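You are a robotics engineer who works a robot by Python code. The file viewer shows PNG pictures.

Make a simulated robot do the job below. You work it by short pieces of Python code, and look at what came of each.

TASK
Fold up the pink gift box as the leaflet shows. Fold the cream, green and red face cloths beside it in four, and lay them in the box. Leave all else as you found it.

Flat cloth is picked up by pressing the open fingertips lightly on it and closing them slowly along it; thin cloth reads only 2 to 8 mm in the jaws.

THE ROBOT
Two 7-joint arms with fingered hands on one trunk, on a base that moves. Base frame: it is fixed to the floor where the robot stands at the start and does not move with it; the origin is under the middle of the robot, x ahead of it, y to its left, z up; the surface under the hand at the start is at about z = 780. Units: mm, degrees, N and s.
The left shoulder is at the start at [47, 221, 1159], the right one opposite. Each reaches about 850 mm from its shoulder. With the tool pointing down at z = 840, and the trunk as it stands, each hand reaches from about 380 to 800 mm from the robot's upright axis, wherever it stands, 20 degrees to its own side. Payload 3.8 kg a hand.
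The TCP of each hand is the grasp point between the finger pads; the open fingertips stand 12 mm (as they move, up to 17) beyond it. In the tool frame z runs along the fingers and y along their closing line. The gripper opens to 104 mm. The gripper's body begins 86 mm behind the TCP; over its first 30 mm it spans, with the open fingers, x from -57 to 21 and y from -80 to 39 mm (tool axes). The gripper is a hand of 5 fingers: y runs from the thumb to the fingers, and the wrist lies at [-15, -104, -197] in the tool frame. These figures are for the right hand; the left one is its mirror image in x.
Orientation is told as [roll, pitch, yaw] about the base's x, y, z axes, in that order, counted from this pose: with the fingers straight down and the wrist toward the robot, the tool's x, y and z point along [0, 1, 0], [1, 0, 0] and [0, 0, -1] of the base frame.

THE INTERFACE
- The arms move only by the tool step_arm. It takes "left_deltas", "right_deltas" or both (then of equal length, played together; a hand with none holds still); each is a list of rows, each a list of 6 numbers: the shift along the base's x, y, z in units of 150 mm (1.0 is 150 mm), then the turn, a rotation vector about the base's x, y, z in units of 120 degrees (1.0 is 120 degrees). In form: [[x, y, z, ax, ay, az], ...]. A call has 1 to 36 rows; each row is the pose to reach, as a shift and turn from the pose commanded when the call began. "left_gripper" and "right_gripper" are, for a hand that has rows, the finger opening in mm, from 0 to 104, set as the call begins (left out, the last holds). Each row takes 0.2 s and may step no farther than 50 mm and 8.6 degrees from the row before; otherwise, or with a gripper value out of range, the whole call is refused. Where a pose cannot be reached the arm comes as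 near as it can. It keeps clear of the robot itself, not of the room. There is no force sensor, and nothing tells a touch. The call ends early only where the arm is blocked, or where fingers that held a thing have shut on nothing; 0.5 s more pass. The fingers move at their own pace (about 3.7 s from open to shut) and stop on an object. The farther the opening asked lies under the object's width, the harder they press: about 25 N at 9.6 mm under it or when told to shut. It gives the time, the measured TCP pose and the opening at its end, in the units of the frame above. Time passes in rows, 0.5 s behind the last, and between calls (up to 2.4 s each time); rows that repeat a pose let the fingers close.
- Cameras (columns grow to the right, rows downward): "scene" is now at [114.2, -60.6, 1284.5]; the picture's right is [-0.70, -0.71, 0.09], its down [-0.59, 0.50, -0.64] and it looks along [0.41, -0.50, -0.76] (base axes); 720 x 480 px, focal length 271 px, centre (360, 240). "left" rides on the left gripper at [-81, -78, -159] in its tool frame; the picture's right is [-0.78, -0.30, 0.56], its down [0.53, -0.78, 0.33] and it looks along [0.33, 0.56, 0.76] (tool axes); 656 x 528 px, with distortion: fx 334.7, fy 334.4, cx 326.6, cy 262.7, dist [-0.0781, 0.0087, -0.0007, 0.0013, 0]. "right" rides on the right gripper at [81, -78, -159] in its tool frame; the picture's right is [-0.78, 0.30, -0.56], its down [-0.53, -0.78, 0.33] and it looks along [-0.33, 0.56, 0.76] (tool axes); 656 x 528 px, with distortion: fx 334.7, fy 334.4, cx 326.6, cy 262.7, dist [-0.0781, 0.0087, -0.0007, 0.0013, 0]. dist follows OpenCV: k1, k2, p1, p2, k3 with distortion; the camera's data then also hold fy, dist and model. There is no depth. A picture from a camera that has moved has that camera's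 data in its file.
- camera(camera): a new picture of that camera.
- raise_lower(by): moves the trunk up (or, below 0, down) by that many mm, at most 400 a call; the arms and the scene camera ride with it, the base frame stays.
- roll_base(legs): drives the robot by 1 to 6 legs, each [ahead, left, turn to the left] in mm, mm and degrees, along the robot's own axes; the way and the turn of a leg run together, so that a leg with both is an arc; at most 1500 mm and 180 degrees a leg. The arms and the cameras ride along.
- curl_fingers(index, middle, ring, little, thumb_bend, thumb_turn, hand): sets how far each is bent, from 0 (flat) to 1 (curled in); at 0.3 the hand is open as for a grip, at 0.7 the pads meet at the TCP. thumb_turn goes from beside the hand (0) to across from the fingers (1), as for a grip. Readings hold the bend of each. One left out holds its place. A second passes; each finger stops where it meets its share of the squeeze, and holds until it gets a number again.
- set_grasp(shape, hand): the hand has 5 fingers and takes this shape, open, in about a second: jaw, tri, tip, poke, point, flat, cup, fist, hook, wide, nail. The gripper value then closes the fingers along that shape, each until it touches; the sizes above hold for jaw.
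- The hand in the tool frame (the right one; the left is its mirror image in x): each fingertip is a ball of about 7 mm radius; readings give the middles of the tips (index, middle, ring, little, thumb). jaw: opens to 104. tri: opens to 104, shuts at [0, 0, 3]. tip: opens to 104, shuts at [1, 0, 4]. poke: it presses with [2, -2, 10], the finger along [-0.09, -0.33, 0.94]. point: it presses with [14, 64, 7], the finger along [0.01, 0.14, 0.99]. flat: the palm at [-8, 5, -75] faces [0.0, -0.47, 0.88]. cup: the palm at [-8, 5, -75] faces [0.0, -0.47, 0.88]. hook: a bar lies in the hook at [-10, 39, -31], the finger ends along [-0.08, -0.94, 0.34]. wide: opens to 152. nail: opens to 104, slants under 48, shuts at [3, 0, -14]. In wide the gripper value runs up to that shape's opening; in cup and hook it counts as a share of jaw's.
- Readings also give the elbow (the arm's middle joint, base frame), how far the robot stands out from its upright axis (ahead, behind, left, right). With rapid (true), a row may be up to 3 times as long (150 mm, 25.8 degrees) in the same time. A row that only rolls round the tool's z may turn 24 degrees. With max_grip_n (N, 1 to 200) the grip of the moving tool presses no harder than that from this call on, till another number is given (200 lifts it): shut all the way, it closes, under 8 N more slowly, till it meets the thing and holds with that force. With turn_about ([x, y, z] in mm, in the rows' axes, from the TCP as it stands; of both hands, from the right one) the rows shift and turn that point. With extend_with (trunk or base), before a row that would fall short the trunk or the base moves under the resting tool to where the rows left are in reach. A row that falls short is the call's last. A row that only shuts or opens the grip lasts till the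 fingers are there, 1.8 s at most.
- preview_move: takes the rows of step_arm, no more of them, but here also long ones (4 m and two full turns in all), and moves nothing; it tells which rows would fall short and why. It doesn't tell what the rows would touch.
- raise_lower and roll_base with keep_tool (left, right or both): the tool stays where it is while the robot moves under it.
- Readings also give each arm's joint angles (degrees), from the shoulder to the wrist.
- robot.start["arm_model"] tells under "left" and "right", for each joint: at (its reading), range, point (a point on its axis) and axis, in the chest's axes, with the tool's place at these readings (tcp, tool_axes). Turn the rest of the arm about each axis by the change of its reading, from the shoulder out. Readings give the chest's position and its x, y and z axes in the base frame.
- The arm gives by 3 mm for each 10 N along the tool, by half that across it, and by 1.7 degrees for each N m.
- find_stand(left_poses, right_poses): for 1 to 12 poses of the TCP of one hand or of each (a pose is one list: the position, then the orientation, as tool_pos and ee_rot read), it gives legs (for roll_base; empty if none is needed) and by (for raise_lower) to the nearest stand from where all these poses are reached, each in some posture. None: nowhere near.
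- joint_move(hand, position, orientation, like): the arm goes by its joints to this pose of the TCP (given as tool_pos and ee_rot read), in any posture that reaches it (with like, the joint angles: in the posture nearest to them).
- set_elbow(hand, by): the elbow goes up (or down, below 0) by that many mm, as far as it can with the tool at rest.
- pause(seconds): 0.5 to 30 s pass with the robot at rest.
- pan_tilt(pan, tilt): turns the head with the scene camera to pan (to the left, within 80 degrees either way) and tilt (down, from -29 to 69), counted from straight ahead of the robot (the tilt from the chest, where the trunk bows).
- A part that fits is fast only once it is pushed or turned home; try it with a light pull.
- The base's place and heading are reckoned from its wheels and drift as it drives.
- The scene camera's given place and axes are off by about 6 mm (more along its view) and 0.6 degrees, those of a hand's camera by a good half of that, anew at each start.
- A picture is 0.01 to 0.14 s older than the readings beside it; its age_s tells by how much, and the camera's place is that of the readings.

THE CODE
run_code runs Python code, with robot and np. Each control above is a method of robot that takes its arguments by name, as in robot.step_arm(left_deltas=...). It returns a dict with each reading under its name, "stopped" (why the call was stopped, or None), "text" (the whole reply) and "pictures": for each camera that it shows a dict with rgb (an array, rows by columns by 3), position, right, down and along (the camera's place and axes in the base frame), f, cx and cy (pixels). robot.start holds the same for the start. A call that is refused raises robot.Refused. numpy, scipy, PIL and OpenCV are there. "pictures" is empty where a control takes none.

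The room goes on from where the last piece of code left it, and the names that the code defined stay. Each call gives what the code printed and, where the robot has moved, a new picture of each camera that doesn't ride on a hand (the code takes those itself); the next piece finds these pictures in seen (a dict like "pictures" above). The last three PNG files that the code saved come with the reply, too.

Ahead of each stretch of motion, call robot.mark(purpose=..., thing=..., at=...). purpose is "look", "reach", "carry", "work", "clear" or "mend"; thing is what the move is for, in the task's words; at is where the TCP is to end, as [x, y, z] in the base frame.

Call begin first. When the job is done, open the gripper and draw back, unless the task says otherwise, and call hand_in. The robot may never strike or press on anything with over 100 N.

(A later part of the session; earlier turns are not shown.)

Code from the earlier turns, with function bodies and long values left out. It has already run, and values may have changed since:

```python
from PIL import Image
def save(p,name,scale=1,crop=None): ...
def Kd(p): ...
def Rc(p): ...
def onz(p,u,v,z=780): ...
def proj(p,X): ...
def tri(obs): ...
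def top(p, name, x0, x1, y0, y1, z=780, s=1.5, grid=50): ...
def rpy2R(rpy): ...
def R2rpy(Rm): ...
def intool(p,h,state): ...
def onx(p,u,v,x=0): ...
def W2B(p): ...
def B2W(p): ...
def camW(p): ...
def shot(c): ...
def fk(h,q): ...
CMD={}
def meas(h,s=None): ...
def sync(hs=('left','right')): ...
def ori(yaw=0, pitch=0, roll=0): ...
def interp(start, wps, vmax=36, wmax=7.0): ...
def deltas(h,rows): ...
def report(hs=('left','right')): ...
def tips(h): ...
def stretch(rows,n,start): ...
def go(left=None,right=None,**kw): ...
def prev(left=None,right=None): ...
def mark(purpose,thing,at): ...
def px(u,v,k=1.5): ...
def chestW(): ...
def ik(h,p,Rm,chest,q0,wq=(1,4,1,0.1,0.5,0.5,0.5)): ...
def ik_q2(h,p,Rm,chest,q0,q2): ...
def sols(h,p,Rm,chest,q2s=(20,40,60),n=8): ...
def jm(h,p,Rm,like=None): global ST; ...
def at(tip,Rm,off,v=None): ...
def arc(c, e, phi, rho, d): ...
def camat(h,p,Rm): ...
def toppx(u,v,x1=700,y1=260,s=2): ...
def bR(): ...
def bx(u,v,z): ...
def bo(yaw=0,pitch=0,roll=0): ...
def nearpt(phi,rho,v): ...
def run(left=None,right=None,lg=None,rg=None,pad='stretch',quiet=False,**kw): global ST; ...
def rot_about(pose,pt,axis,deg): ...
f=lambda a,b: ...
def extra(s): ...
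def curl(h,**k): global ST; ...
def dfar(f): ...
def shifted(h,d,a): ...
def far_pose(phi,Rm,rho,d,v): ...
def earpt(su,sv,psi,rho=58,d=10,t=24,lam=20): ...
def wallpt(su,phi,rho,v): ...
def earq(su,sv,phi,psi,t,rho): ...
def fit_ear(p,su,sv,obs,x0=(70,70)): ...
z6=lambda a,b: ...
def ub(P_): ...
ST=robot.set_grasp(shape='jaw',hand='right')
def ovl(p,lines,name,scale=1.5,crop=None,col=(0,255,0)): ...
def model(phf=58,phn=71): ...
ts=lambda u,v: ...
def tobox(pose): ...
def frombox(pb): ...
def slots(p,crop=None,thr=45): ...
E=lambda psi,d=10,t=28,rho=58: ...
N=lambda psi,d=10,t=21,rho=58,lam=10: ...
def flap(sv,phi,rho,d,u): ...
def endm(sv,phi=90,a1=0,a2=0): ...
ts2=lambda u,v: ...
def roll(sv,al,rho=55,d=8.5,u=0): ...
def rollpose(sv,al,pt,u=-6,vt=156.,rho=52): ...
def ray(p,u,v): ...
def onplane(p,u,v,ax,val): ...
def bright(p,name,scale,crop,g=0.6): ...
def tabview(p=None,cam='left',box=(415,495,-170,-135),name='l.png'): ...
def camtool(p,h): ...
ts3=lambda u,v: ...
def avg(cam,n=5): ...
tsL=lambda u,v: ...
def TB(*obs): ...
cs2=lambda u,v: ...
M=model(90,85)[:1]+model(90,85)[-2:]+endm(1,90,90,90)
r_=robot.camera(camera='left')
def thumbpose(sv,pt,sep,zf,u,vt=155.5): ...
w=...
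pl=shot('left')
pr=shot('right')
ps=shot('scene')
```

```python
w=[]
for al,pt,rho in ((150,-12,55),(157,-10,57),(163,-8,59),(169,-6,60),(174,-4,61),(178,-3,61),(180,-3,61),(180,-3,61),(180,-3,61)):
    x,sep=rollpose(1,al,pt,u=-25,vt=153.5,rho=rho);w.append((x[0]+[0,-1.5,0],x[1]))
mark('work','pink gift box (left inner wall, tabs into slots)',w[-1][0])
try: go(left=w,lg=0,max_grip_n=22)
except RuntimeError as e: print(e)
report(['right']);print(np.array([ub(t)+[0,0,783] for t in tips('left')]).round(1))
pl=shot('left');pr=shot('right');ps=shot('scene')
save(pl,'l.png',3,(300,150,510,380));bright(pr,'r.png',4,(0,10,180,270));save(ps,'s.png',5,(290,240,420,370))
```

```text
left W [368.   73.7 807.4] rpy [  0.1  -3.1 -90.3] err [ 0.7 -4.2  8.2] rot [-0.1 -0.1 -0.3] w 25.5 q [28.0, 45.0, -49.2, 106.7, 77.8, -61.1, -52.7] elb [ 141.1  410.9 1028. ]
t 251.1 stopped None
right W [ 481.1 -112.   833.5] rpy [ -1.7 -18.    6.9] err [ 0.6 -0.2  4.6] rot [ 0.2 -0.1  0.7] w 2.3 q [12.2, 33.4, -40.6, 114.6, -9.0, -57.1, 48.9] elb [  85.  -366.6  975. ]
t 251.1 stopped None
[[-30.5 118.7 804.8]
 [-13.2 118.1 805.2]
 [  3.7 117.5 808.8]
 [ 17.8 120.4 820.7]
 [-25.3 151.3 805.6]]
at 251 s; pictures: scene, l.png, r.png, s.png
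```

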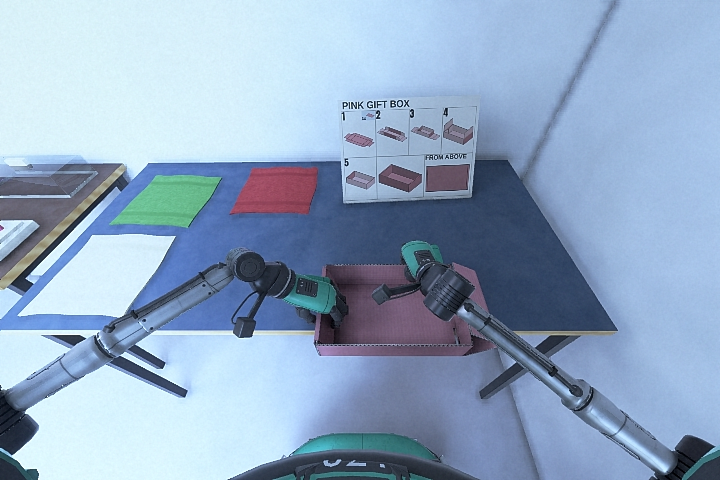

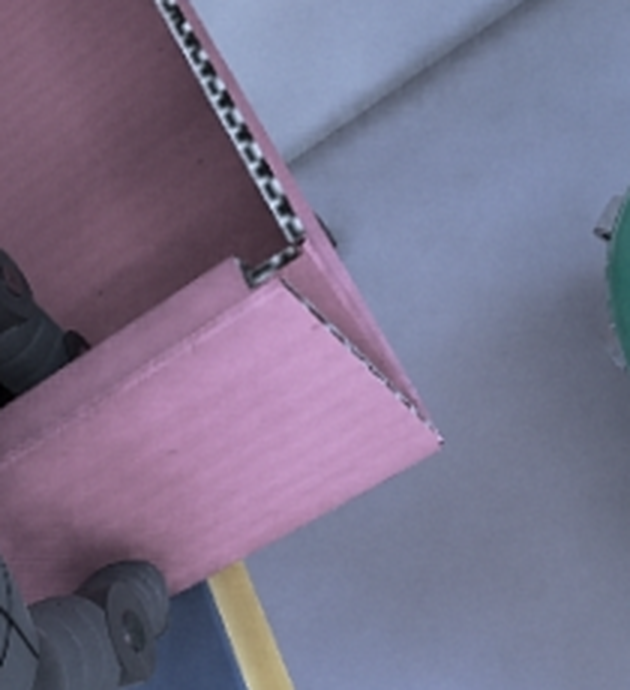

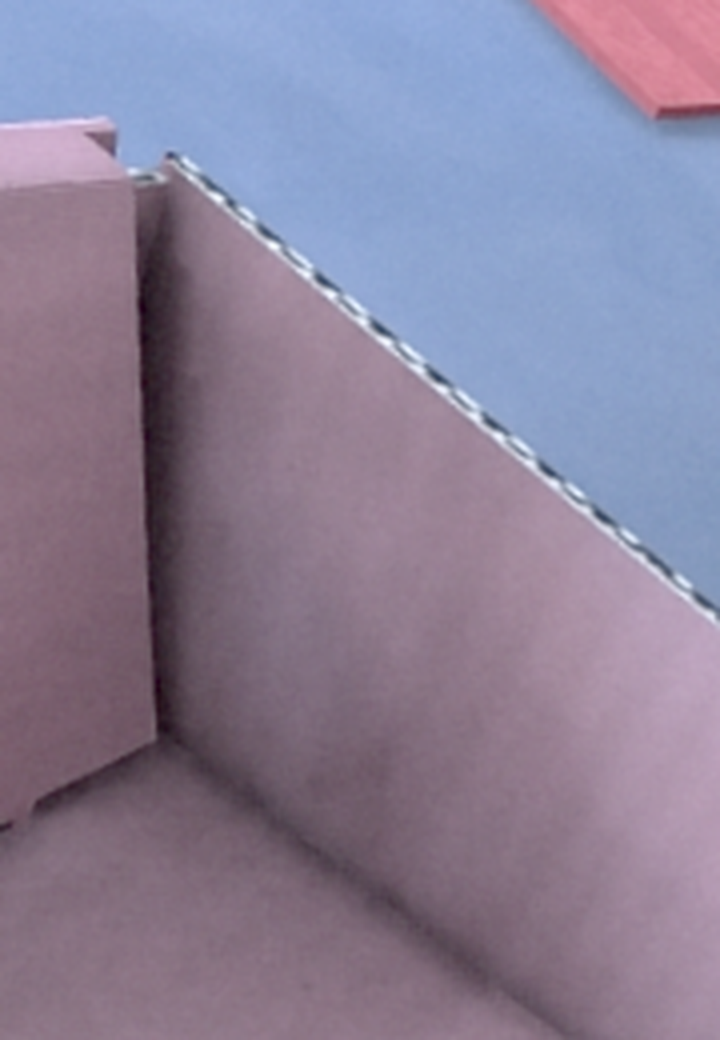

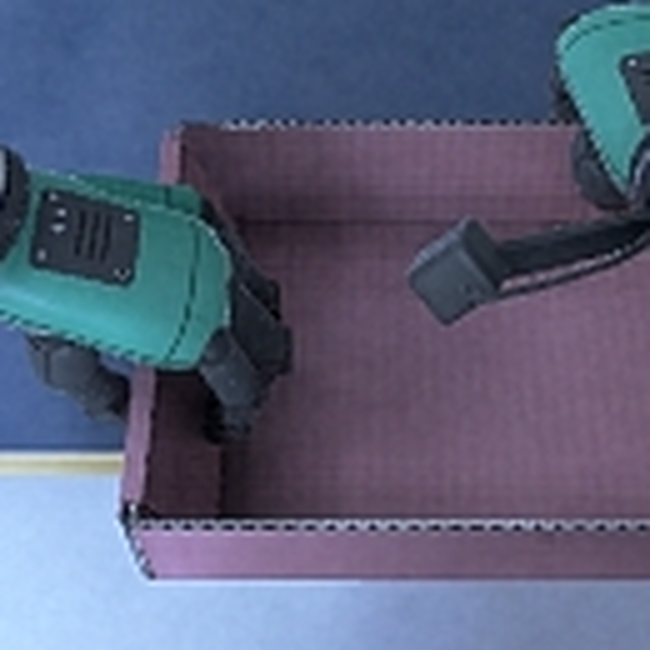

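```python
P,Rm=CMD['left']
try: go(left=[(P+[0,-2,9],Rm),(P+[0,-1,10],Rm),(P+[0,0,10],Rm),(P+[0,0,9],Rm),(P+[0,0,9],Rm)],lg=0,max_grip_n=28)
except RuntimeError as e: print(e)
report(['right']);print(np.array([ub(t)+[0,0,783] for t in tips('left')]).round(1))
pl=shot('left');pr=shot('right');ps=shot('scene')
save(pl,'l.png',3,(300,150,510,380));bright(pr,'r.png',4,(0,10,180,270));save(ps,'s.png',5,(290,240,420,370))
```

```text
left W [367.2  78.9 807.9] rpy [ -0.3  -2.2 -90.2] err [-0.1  1.  -0.3] rot [ 0.8  0.3 -0.2] w 11.7 q [28.2, 45.5, -49.1, 107.0, 77.5, -61.8, -52.0] elb [ 141.7  412.1 1029. ]
t 252.6 stopped None
right W [ 481.5 -112.   833.3] rpy [ -1.8 -17.9   7. ] err [ 1.1 -0.2  4.4] rot [0.1 0.  0.7] w 2.6 q [12.2, 33.5, -40.5, 114.7, -8.9, -57.1, 48.9] elb [  85.5 -367.4  975. ]
t 252.6 stopped None
[[-31.2 132.8 805.3]
 [-14.5 132.  806.5]
 [  1.1 128.5 809.4]
 [ 17.2 131.2 819.4]
 [-25.4 150.7 807.2]]
at 253 s; pictures: scene, l.png, r.png, s.png
```

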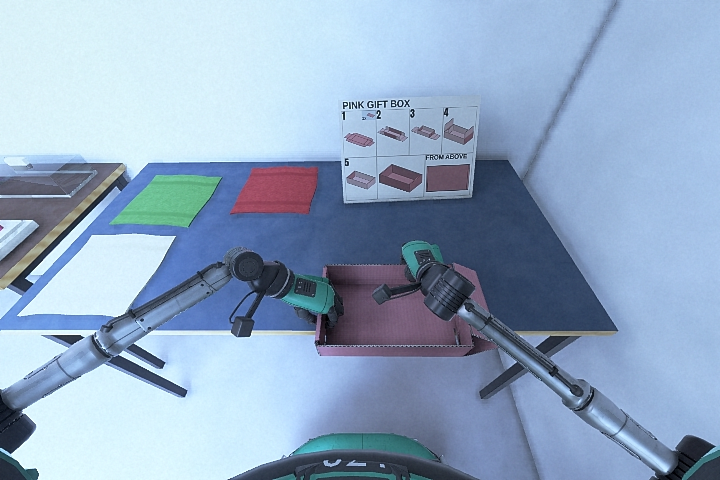

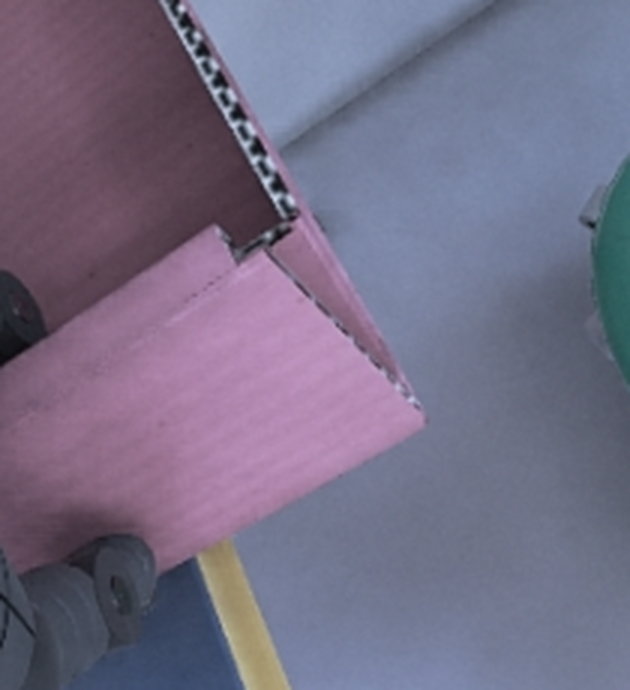

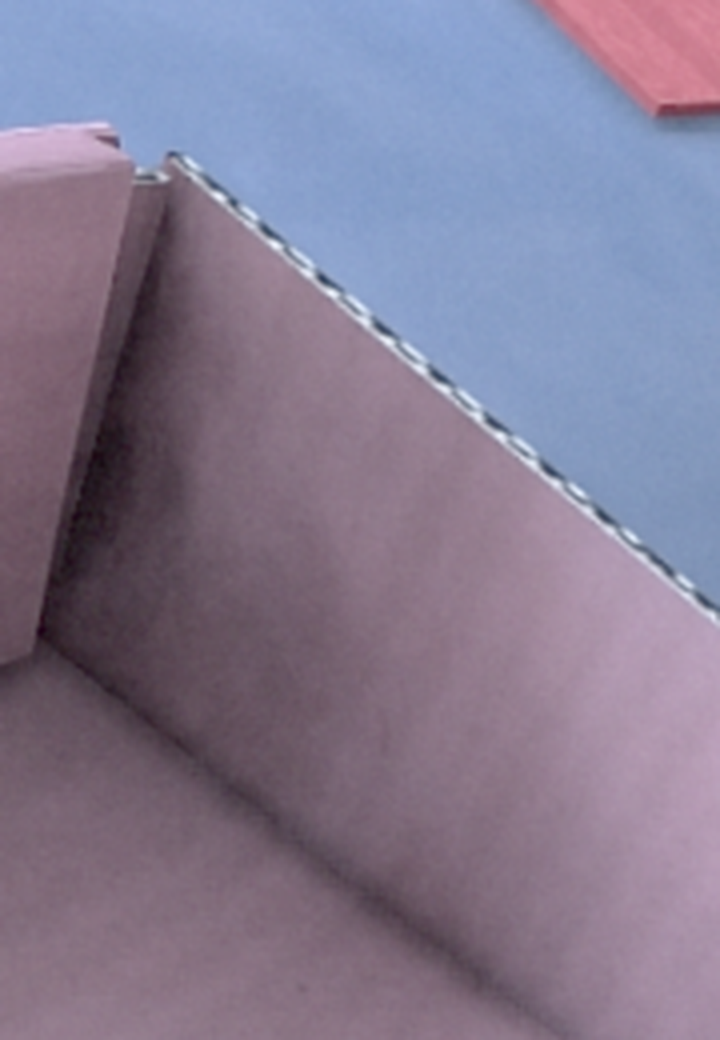

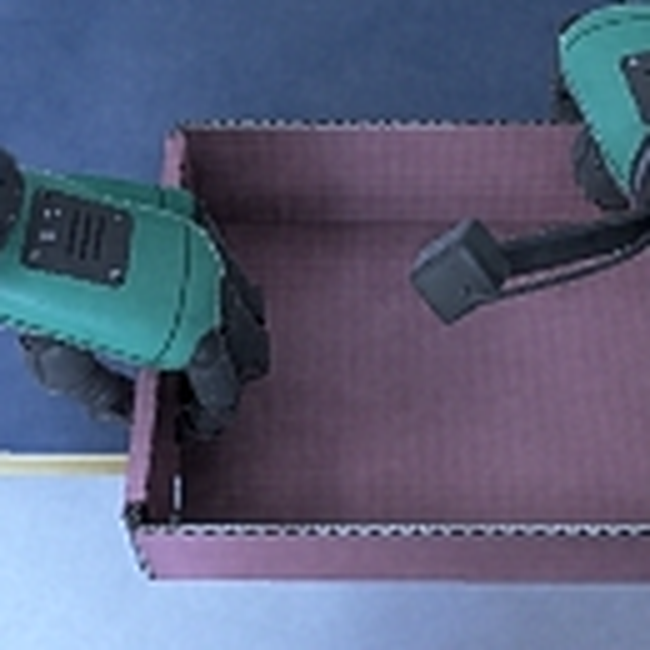

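```python
P,Rm=CMD['left']
hb=rot_about(CMD['right'],bx(86.5,0,782.5),(0,1,0),-3)
try: go(left=[(P+[0,0,-1],Rm),(P+[0,0,-9],Rm,2.7)],right=[(hb[0]+[0,0,-2],hb[1])],pad='hold')
except RuntimeError as e: print(e)
print(np.array([ub(t)+[0,0,783] for t in tips('left')]).round(1))
pl=shot('left');pr=shot('right');ps=shot('scene')
save(pl,'l.png',3,(300,150,510,380));bright(pr,'r.png',4,(0,10,180,270));bright(ps,'s.png',9,(300,290,370,365))
```

```text
left W [367.7  78.6 807. ] rpy [ -0.   -2.5 -90.3] err [0.4 0.6 7.8] rot [ 0.5 -0.  -0.3] w 9.8 q [28.1, 45.2, -49.1, 106.6, 77.6, -61.6, -52.6] elb [ 142.2  411.2 1029. ]
right W [ 479.3 -111.8  833.2] rpy [ -2.3 -20.9   6.9] err [ 1.3 -0.   6.3] rot [ 0.  -0.   0.5] w 2.9 q [10.1, 33.5, -40.4, 115.0, -14.0, -54.7, 51.2] elb [  76.7 -366.2  973. ]
t 253.6 stopped None
[[-31.9 133.  804.7]
 [-14.2 132.1 805.5]
 [  2.  131.1 808.2]
 [ 17.8 132.4 819.6]
 [-25.3 151.2 805.5]]
at 254 s; pictures: scene, l.png, r.png, s.png
```

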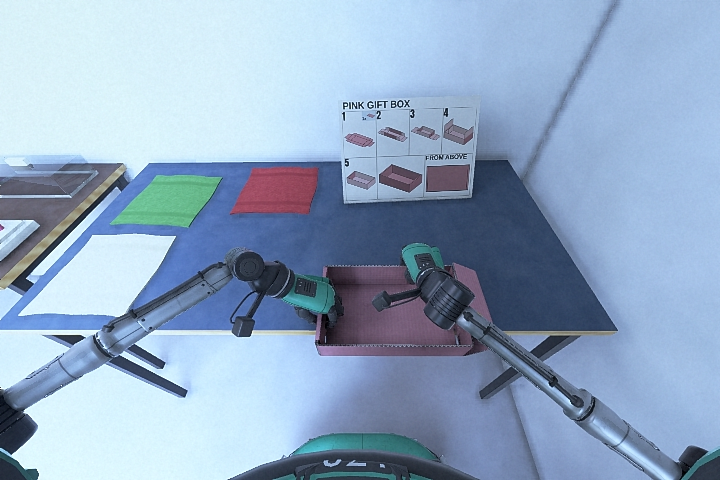

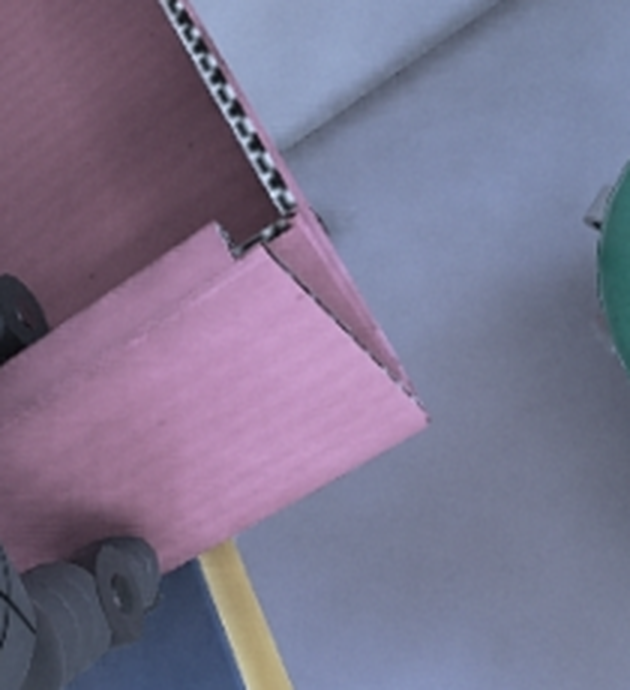

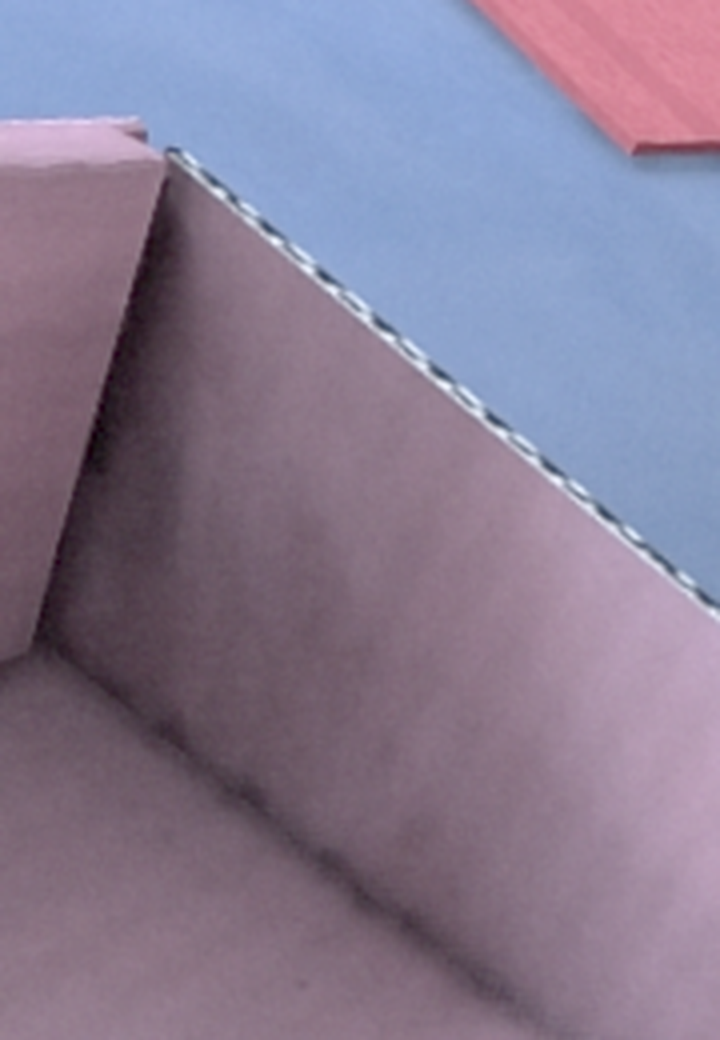

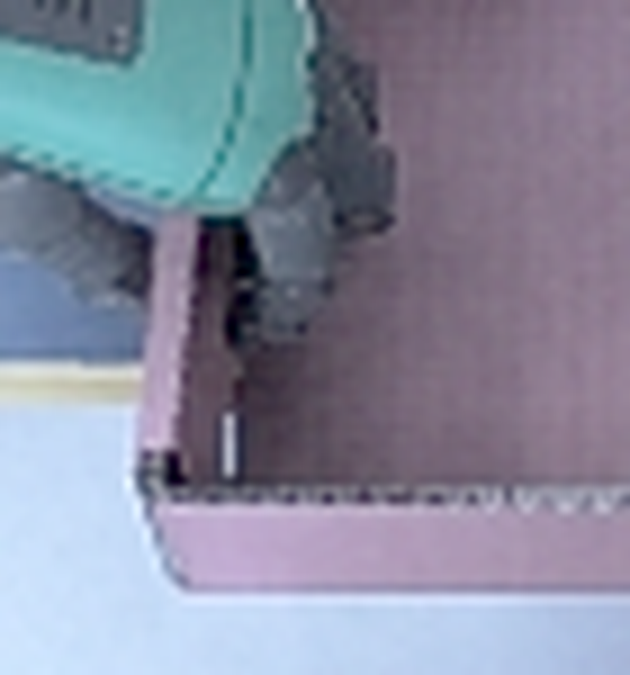

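```python
sync(['right']);Pr,Rr=CMD['right'];Pl,Rl=CMD['left']
TIPC=np.array([0,1.5,3.5])
Rk=bo(88,-14,0)
tgt=at(bx(66,139,884),Rk,TIPC)
mark('reach','pink gift box (top of left end wall)',tgt[0])
go(right=[(Pr+[0,0,3],Rr),(Pr+[0,0,8],Rr),(Pr+[-2,5,48],Rr,22)],left=[(Pl+[0,0,5],Rl)],rg=24,quiet=True,pad='hold')
go(right=[(bx(72,40,895),bo(50,-14,0)),tgt],rg=0,max_grip_n=25)
print(np.array([ub(t)+[0,0,783] for t in tips('right')]).round(1))
pl=shot('left');pr=shot('right');ps=shot('scene')
save(pl,'l.png',1.5);bright(pr,'r.png',1.5,None);save(ps,'s.png',3,(220,200,520,380))
```

```text
right W [458.6  73.6 884. ] rpy [ -0.2 -14.1  88.1] err [ 0.3  0.9 -3. ] rot [ 0.1 -0.2  0.1] w 0.0 q [50.7, 23.1, -60.5, 85.8, 85.6, -55.8, -48.0] elb [ 240.4 -313.5 1043.2]
t 258.1 stopped None
[[ 60.8 139.  879.9]
 [ 77.8 140.5 881.9]
 [ 93.5 139.2 883.8]
 [108.3 138.5 897.1]
 [ 67.7 130.5 878.6]]
at 258 s; pictures: scene, l.png, r.png, s.png
```

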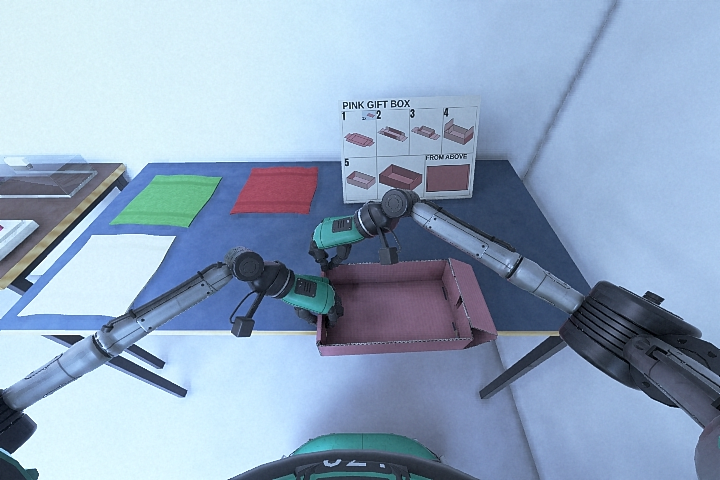

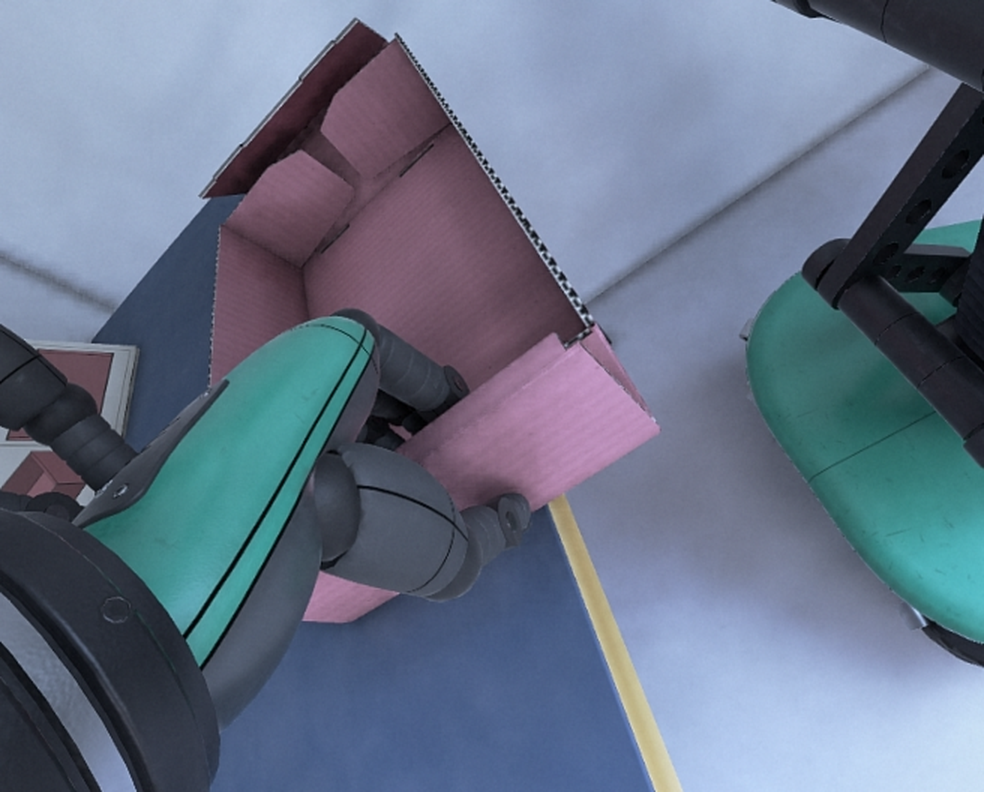

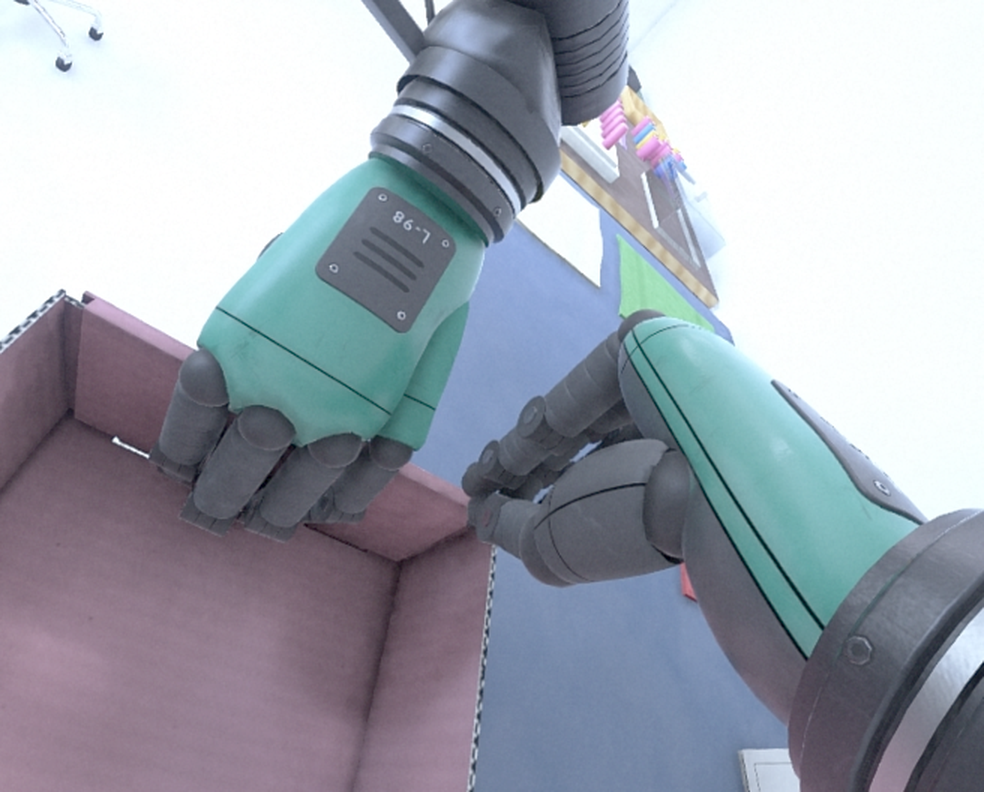

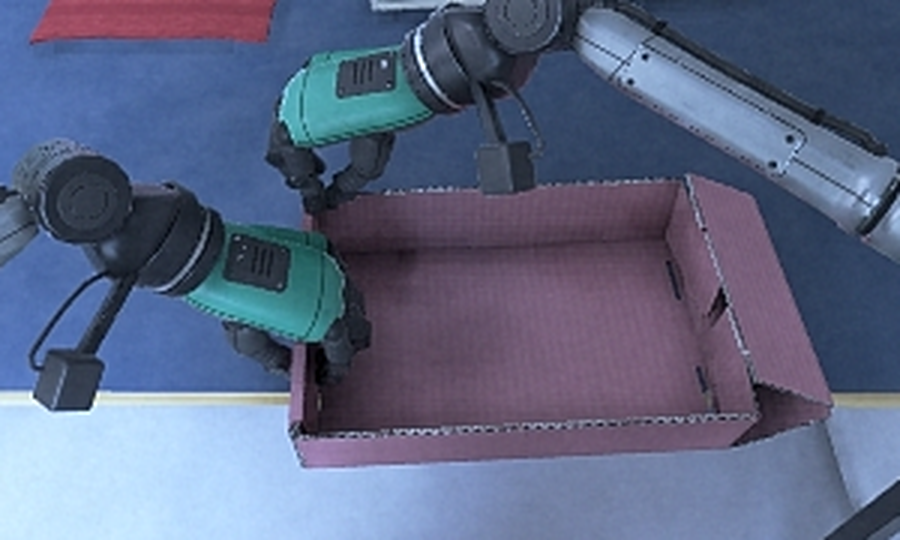

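```python
sync(['right'])
pr=avg('right',3)
g=dict(pr);g['rgb']=(255*(pr['rgb']/255.)**0.5).astype(np.uint8)
save(g,'r.png',7,(190,290,350,390))
def tabv(p,box,name,flip=3,s=12):
    g=dict(p);g['rgb']=(255*(p['rgb']/255.)**0.5).astype(np.uint8)
    Image.fromarray(np.ascontiguousarray(np.rot90(top(g,None,*box,783,s=s,grid=5),flip))).save(name)
tabv(pr,(400,485,60,100),'t.png')
for q in [(83,302),(195,367),(403,473),(465,508),(92,291),(413,463),(468,495)]: print(q,onz(pr,*px(*q),859).round(1))
for q in [(74,416),(400,561),(113,440),(366,551)]: print(q,onz(pr,*px(*q),783).round(1))
print(tips('right').round(1),pr['position'])
```

```text
(83, 302) [310.9  75.5 859. ]
(195, 367) [350.4  75.1 859. ]
(403, 473) [435.3  78.8 859. ]
(465, 508) [466.8  78.2 859. ]
(92, 291) [310.   81.1 859. ]
(413, 463) [438.3  85.7 859. ]
(468, 495) [467.  85. 859.]
(74, 416) [313.3  76.6 783. ]
(400, 561) [477.7  83.2 783. ]
(113, 440) [331.6  74.9 783. ]
(366, 551) [457.8  80.2 783. ]
[[453.1  75.  879.9]
 [470.1  76.5 881.9]
 [485.8  75.2 883.8]
 [500.6  74.5 897.1]
 [460.   66.5 878.6]] [ 374.   -38.1 1017.6]
at 258 s; pictures: r.png, t.png
```

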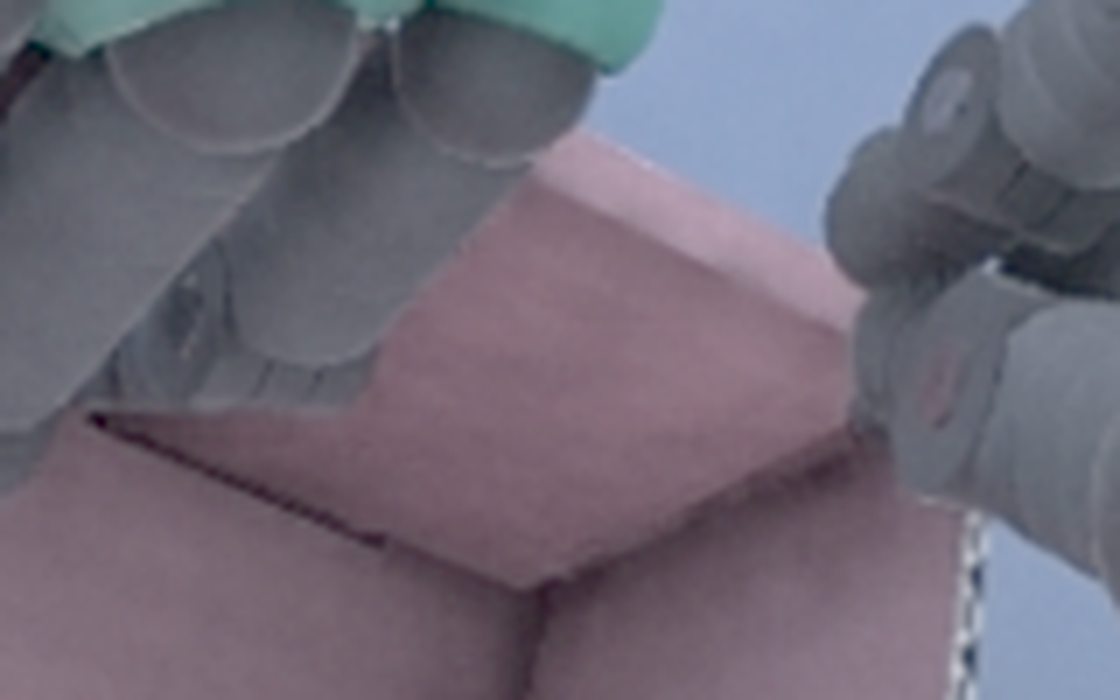

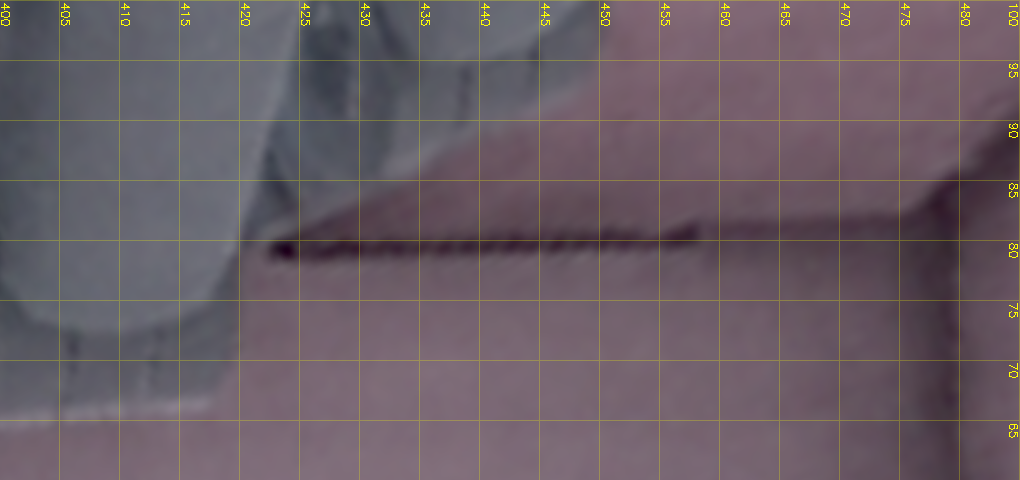

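```python
Pr,Rr=CMD['right'];Pl,Rl=CMD['left']
mark('work','pink gift box (press top of left end wall)',Pr+[-2,4,-23])
try: go(right=[(Pr+[-2,4,-9],Rr),(Pr+[-2,4,-23],Rr,3)],left=[(Pl+[0,0,-4],Rl)])
except RuntimeError as e: print(e)
print(tips('right').round(1),tips('left').round(1))
pr=avg('right',3);pl=shot('left')
g=dict(pr);g['rgb']=(255*(pr['rgb']/255.)**0.5).astype(np.uint8)
save(g,'r.png',5,(170,280,380,410));tabv(pr,(400,485,60,100),'t.png');save(pl,'l.png',4,(330,190,450,310))
```

```text
left W [366.8  78.2 806.9] rpy [  0.   -2.4 -90.4] err [-0.5  0.2  6.7] rot [ 0.6 -0.  -0.4] w 9.0 q [28.0, 45.2, -49.1, 106.6, 77.6, -61.6, -52.6] elb [ 140.8  411.9 1028.9]
right W [456.3  77.  866.2] rpy [ -0.3 -14.5  88. ] err [-0.2 -0.6  5.2] rot [ 0.4 -0.1 -0.1] w 0.0 q [49.1, 22.0, -60.8, 83.9, 85.2, -54.1, -50.0] elb [ 235.7 -308.8 1036.2]
t 259.5 stopped None
[[449.3  78.9 863.5]
 [467.2  78.5 863.2]
 [483.6  78.5 866.1]
 [498.3  77.7 879.4]
 [457.8  70.  860.8]] [[362.4  67.3 804.7]
 [377.5  68.1 805.3]
 [393.5  69.2 808.8]
 [408.8  68.9 819.7]
 [367.   86.9 805.2]]
at 260 s; pictures: scene, r.png, t.png, l.png
```

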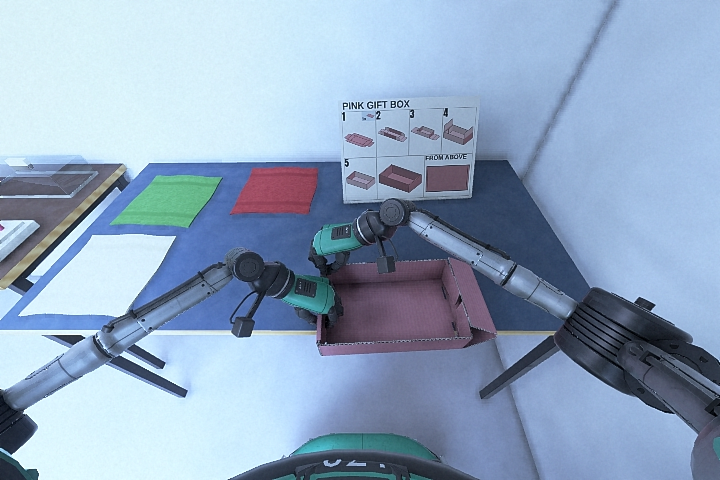

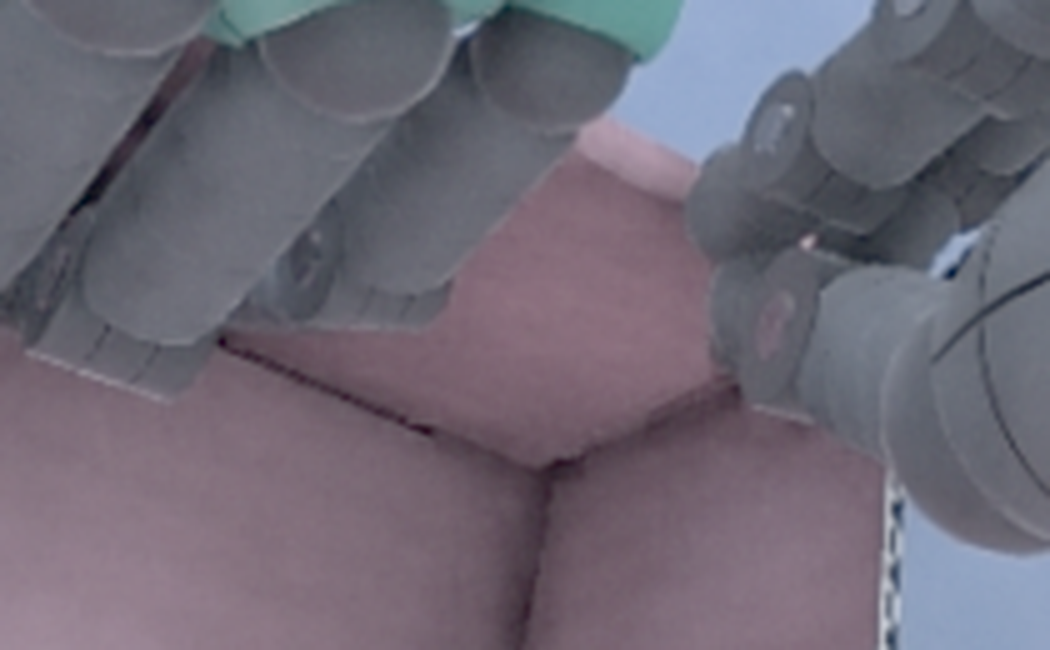

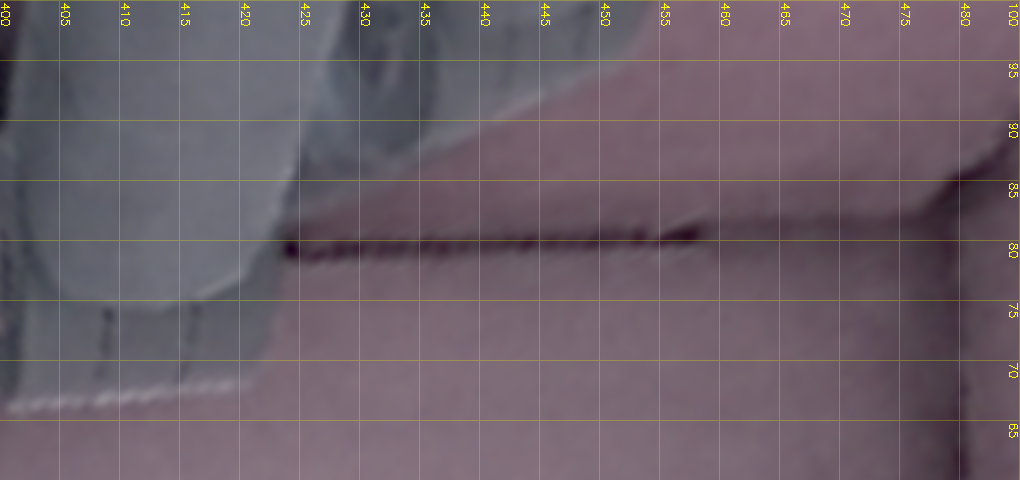

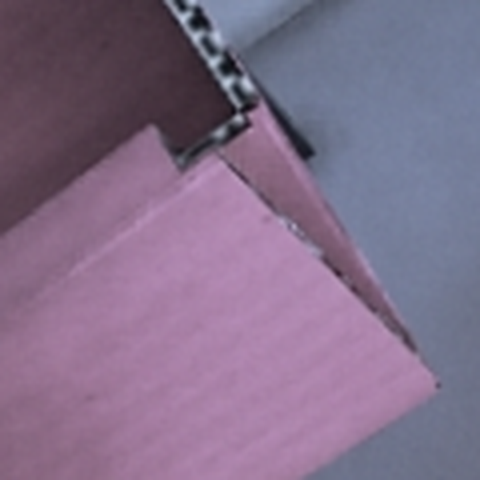

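```python
Pr,Rr=CMD['right'];Pl,Rl=CMD['left']
pr_a=pr
try: go(right=[(Pr+[0,2,-7],Rr,2.5)],left=[(Pl,Rl)],max_grip_n=15)
except RuntimeError as e: print(e)
print(tips('right').round(1),tips('left').round(1))
pr=avg('right',6);pl=shot('left')
g=dict(pr);g['rgb']=(255*(pr['rgb']/255.)**0.5).astype(np.uint8)
save(g,'r.png',5,(170,280,380,410));tabv(pr,(400,485,60,100),'t.png');save(pl,'l.png',4,(330,190,450,310))
```

```text
left W [366.9  78.4 806.3] rpy [  0.   -2.3 -90.2] err [-0.4  0.5  6.1] rot [ 0.7 -0.  -0.2] w 9.9 q [28.0, 45.2, -49.2, 106.5, 77.4, -61.5, -52.6] elb [ 141.1  410.7 1029. ]
right W [456.4  79.1 865.9] rpy [ -0.3 -14.9  87.9] err [-0.2 -0.5 11.9] rot [ 0.8 -0.1 -0.2] w 0.0 q [48.9, 21.6, -60.7, 83.4, 85.4, -53.9, -50.4] elb [ 235.9 -306.7 1034.9]
t 260.6 stopped None
[[450.2  79.8 862.2]
 [467.5  80.5 864.4]
 [483.6  80.6 865.8]
 [498.4  79.6 879.1]
 [457.1  70.8 860.7]] [[359.7  69.  803.9]
 [377.7  68.4 804.7]
 [393.7  69.4 808.6]
 [408.6  69.9 818.5]
 [367.1  87.2 804.6]]
at 261 s; pictures: scene, r.png, t.png, l.png
```

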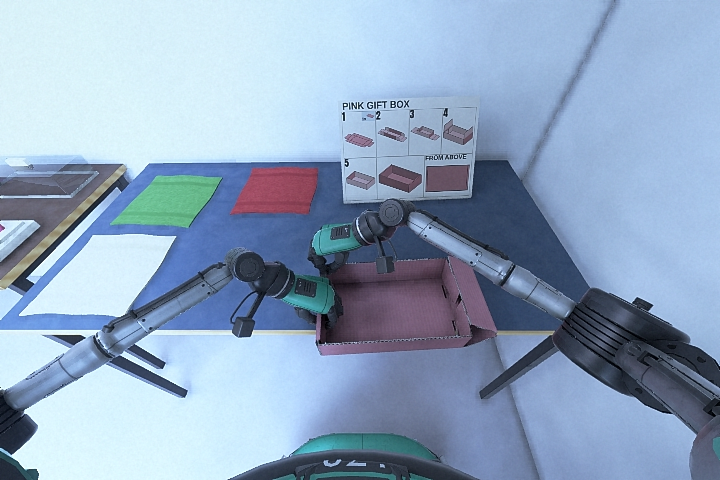

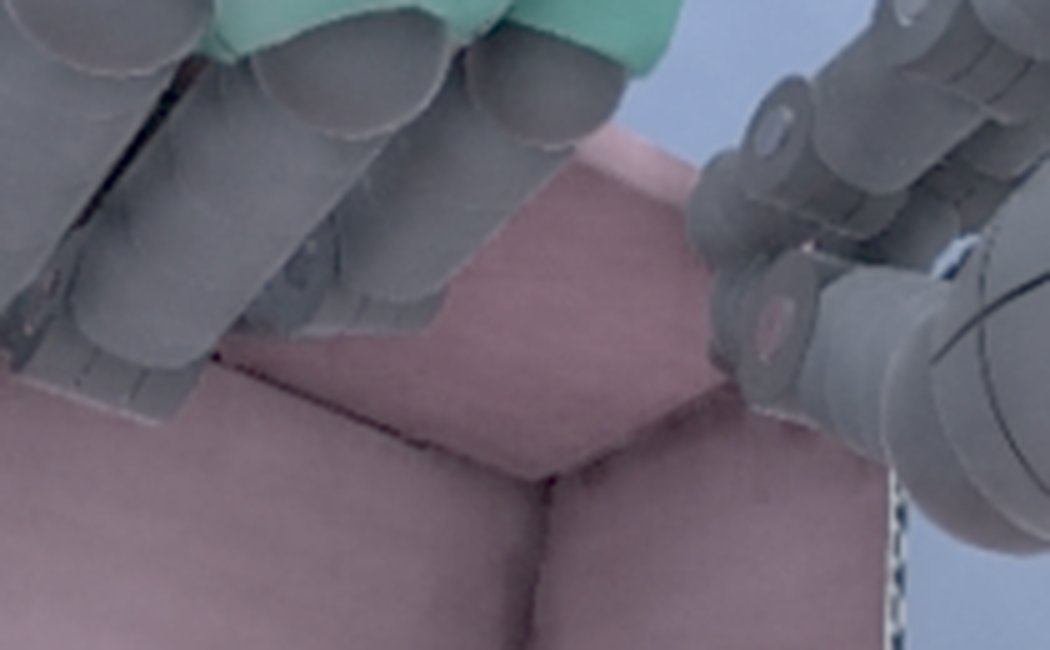

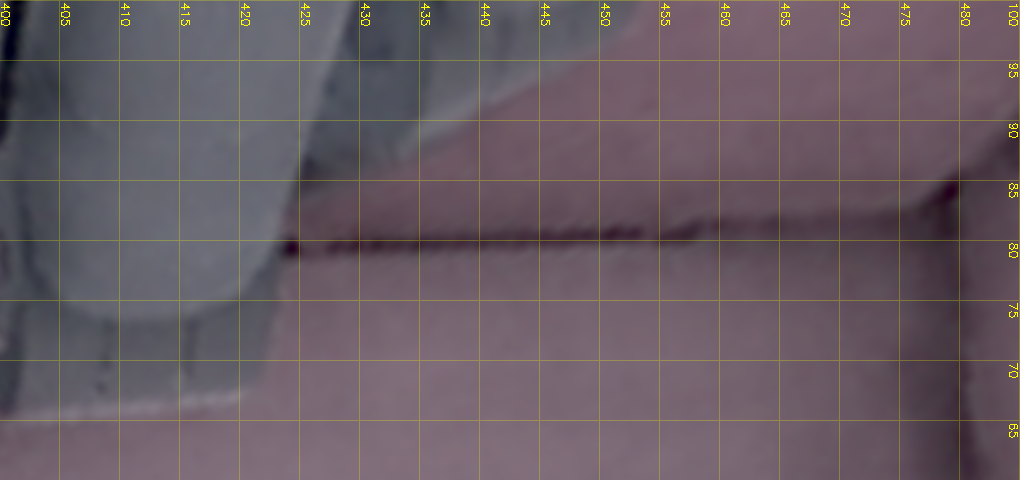

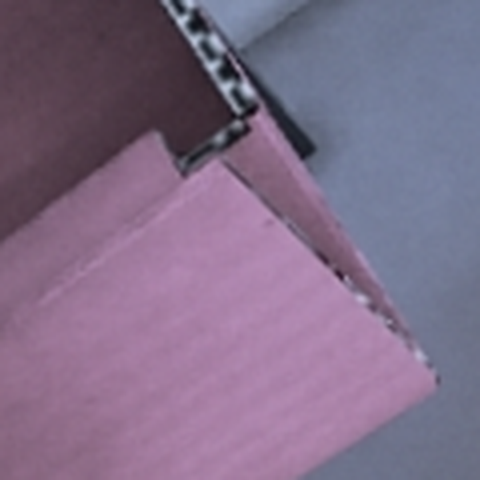

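```python
Pr,Rr=CMD['right'];Pl,Rl=CMD['left']
tg=(np.array([462,-5,893.]),ori(92,-40,0))
mark('clear','pink gift box (left end wall)',tg[0])
go(right=[(Pr+[0,-1,34],Rr,18),tg],left=[(Pl+[0,0,5],Rl)],rg=66,pad='hold')
pr=avg('right',6);print(pr['position'])
g=dict(pr);g['rgb']=(255*(pr['rgb']/255.)**0.5).astype(np.uint8)
save(g,'r.png',1.5);tabv(pr,(400,485,60,100),'t.png');tabv(pr,(305,390,55,95),'t2.png')
```

```text
left W [367.3  78.5 806.8] rpy [ -0.2  -2.2 -90.2] err [-0.   0.6  1.6] rot [ 0.8  0.2 -0.2] w 9.5 q [28.1, 45.3, -49.1, 106.9, 77.4, -61.8, -52.1] elb [ 140.8  411.9 1029.1]
right W [461.6  -5.8 893. ] rpy [  0.2 -40.   91.8] err [-0.4 -0.8 -0. ] rot [-0.   0.2 -0.1] w 66.2 q [35.6, 28.8, -41.3, 78.4, 117.3, -64.7, -85.4] elb [ 184.6 -346.  1009. ]
t 262.3 stopped None
[ 387.  -169.9  963.6]
at 262 s; pictures: scene, r.png, t.png, t2.png
```

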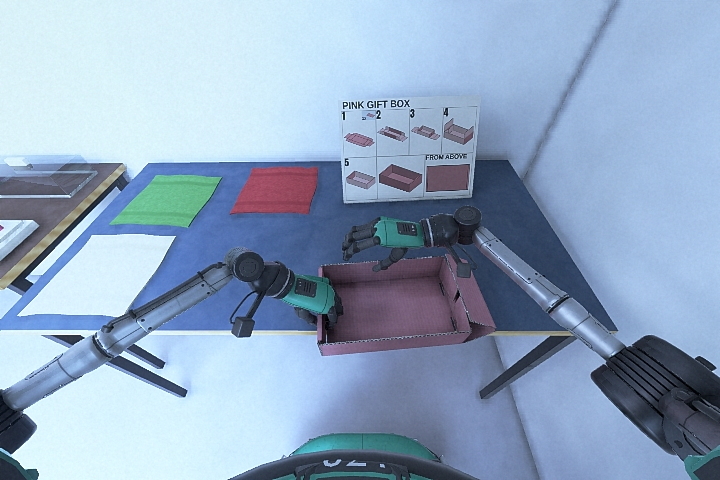

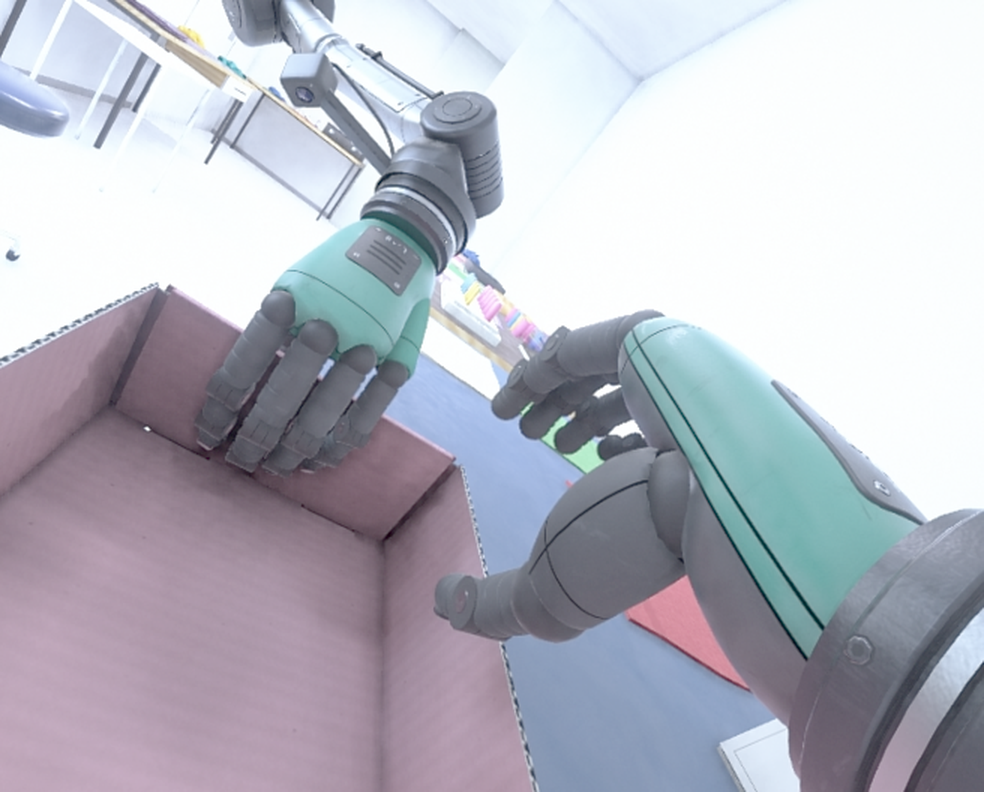

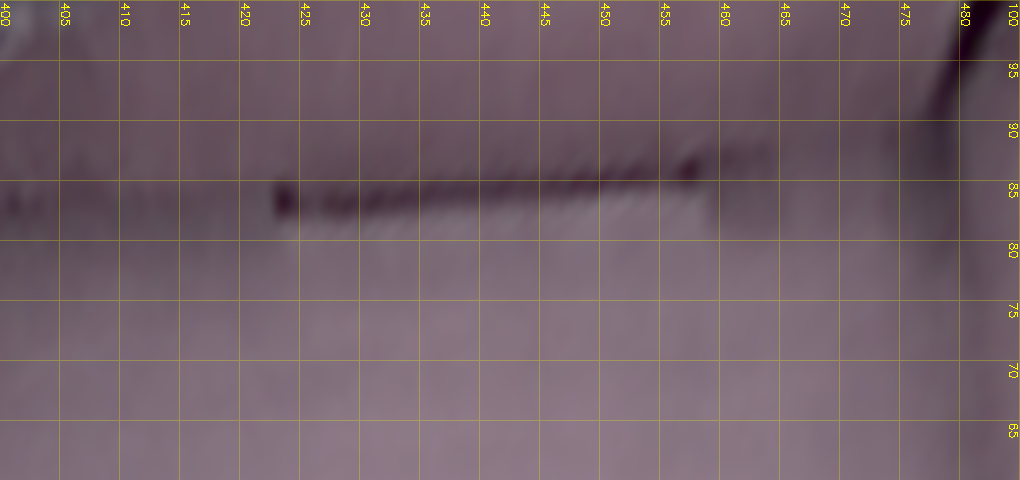

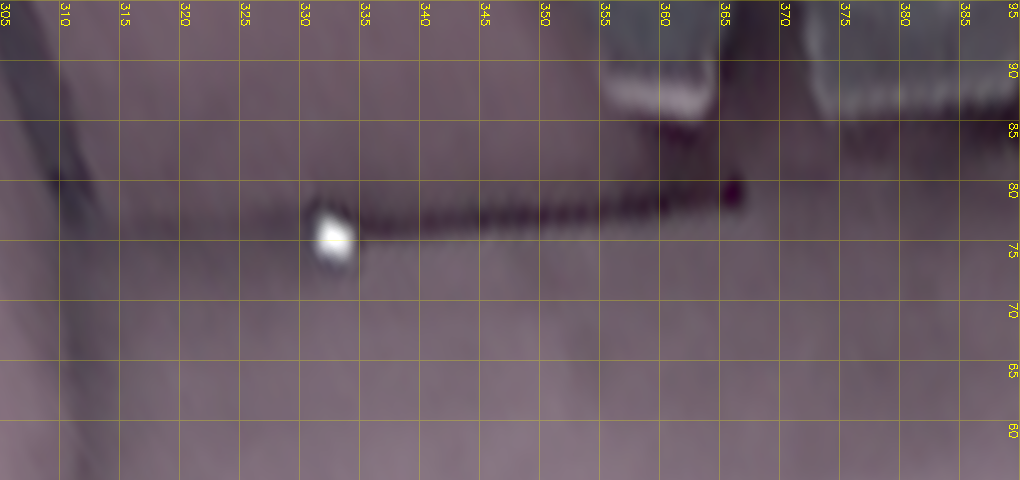

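```python
Pl,Rl=CMD['left']
mark('clear','pink gift box (left end wall)',Pl+[0,-8,2])
try: go(left=[(Pl+[0,-1,1],Rl),(Pl+[0,-3,1],Rl),(Pl+[0,-6,2],Rl),(Pl+[0,-8,2],Rl)],lg=32)
except RuntimeError as e: print(e)
print(tips('left').round(1))
pr=avg('right',6);pl=shot('left')
g=dict(pr);g['rgb']=(255*(pr['rgb']/255.)**0.5).astype(np.uint8)
save(pl,'l.png',1.5);tabv(pr,(400,485,60,100),'t.png');tabv(pr,(305,390,55,95),'t2.png')
```

```text
left W [367.3  71.  806.8] rpy [ -0.3  -2.2 -90.2] err [-0.   1.  -0.4] rot [ 0.8  0.3 -0.2] w 30.6 q [28.5, 44.2, -49.7, 106.8, 76.3, -61.9, -51.1] elb [ 144.5  407.5 1025.9]
t 263.6 stopped None
[[361.5  47.7 803.4]
 [378.2  47.9 803.1]
 [394.4  47.8 807.6]
 [410.4  46.1 819.4]
 [368.3  94.8 803. ]]
at 264 s; pictures: scene, l.png, t.png, t2.png
```

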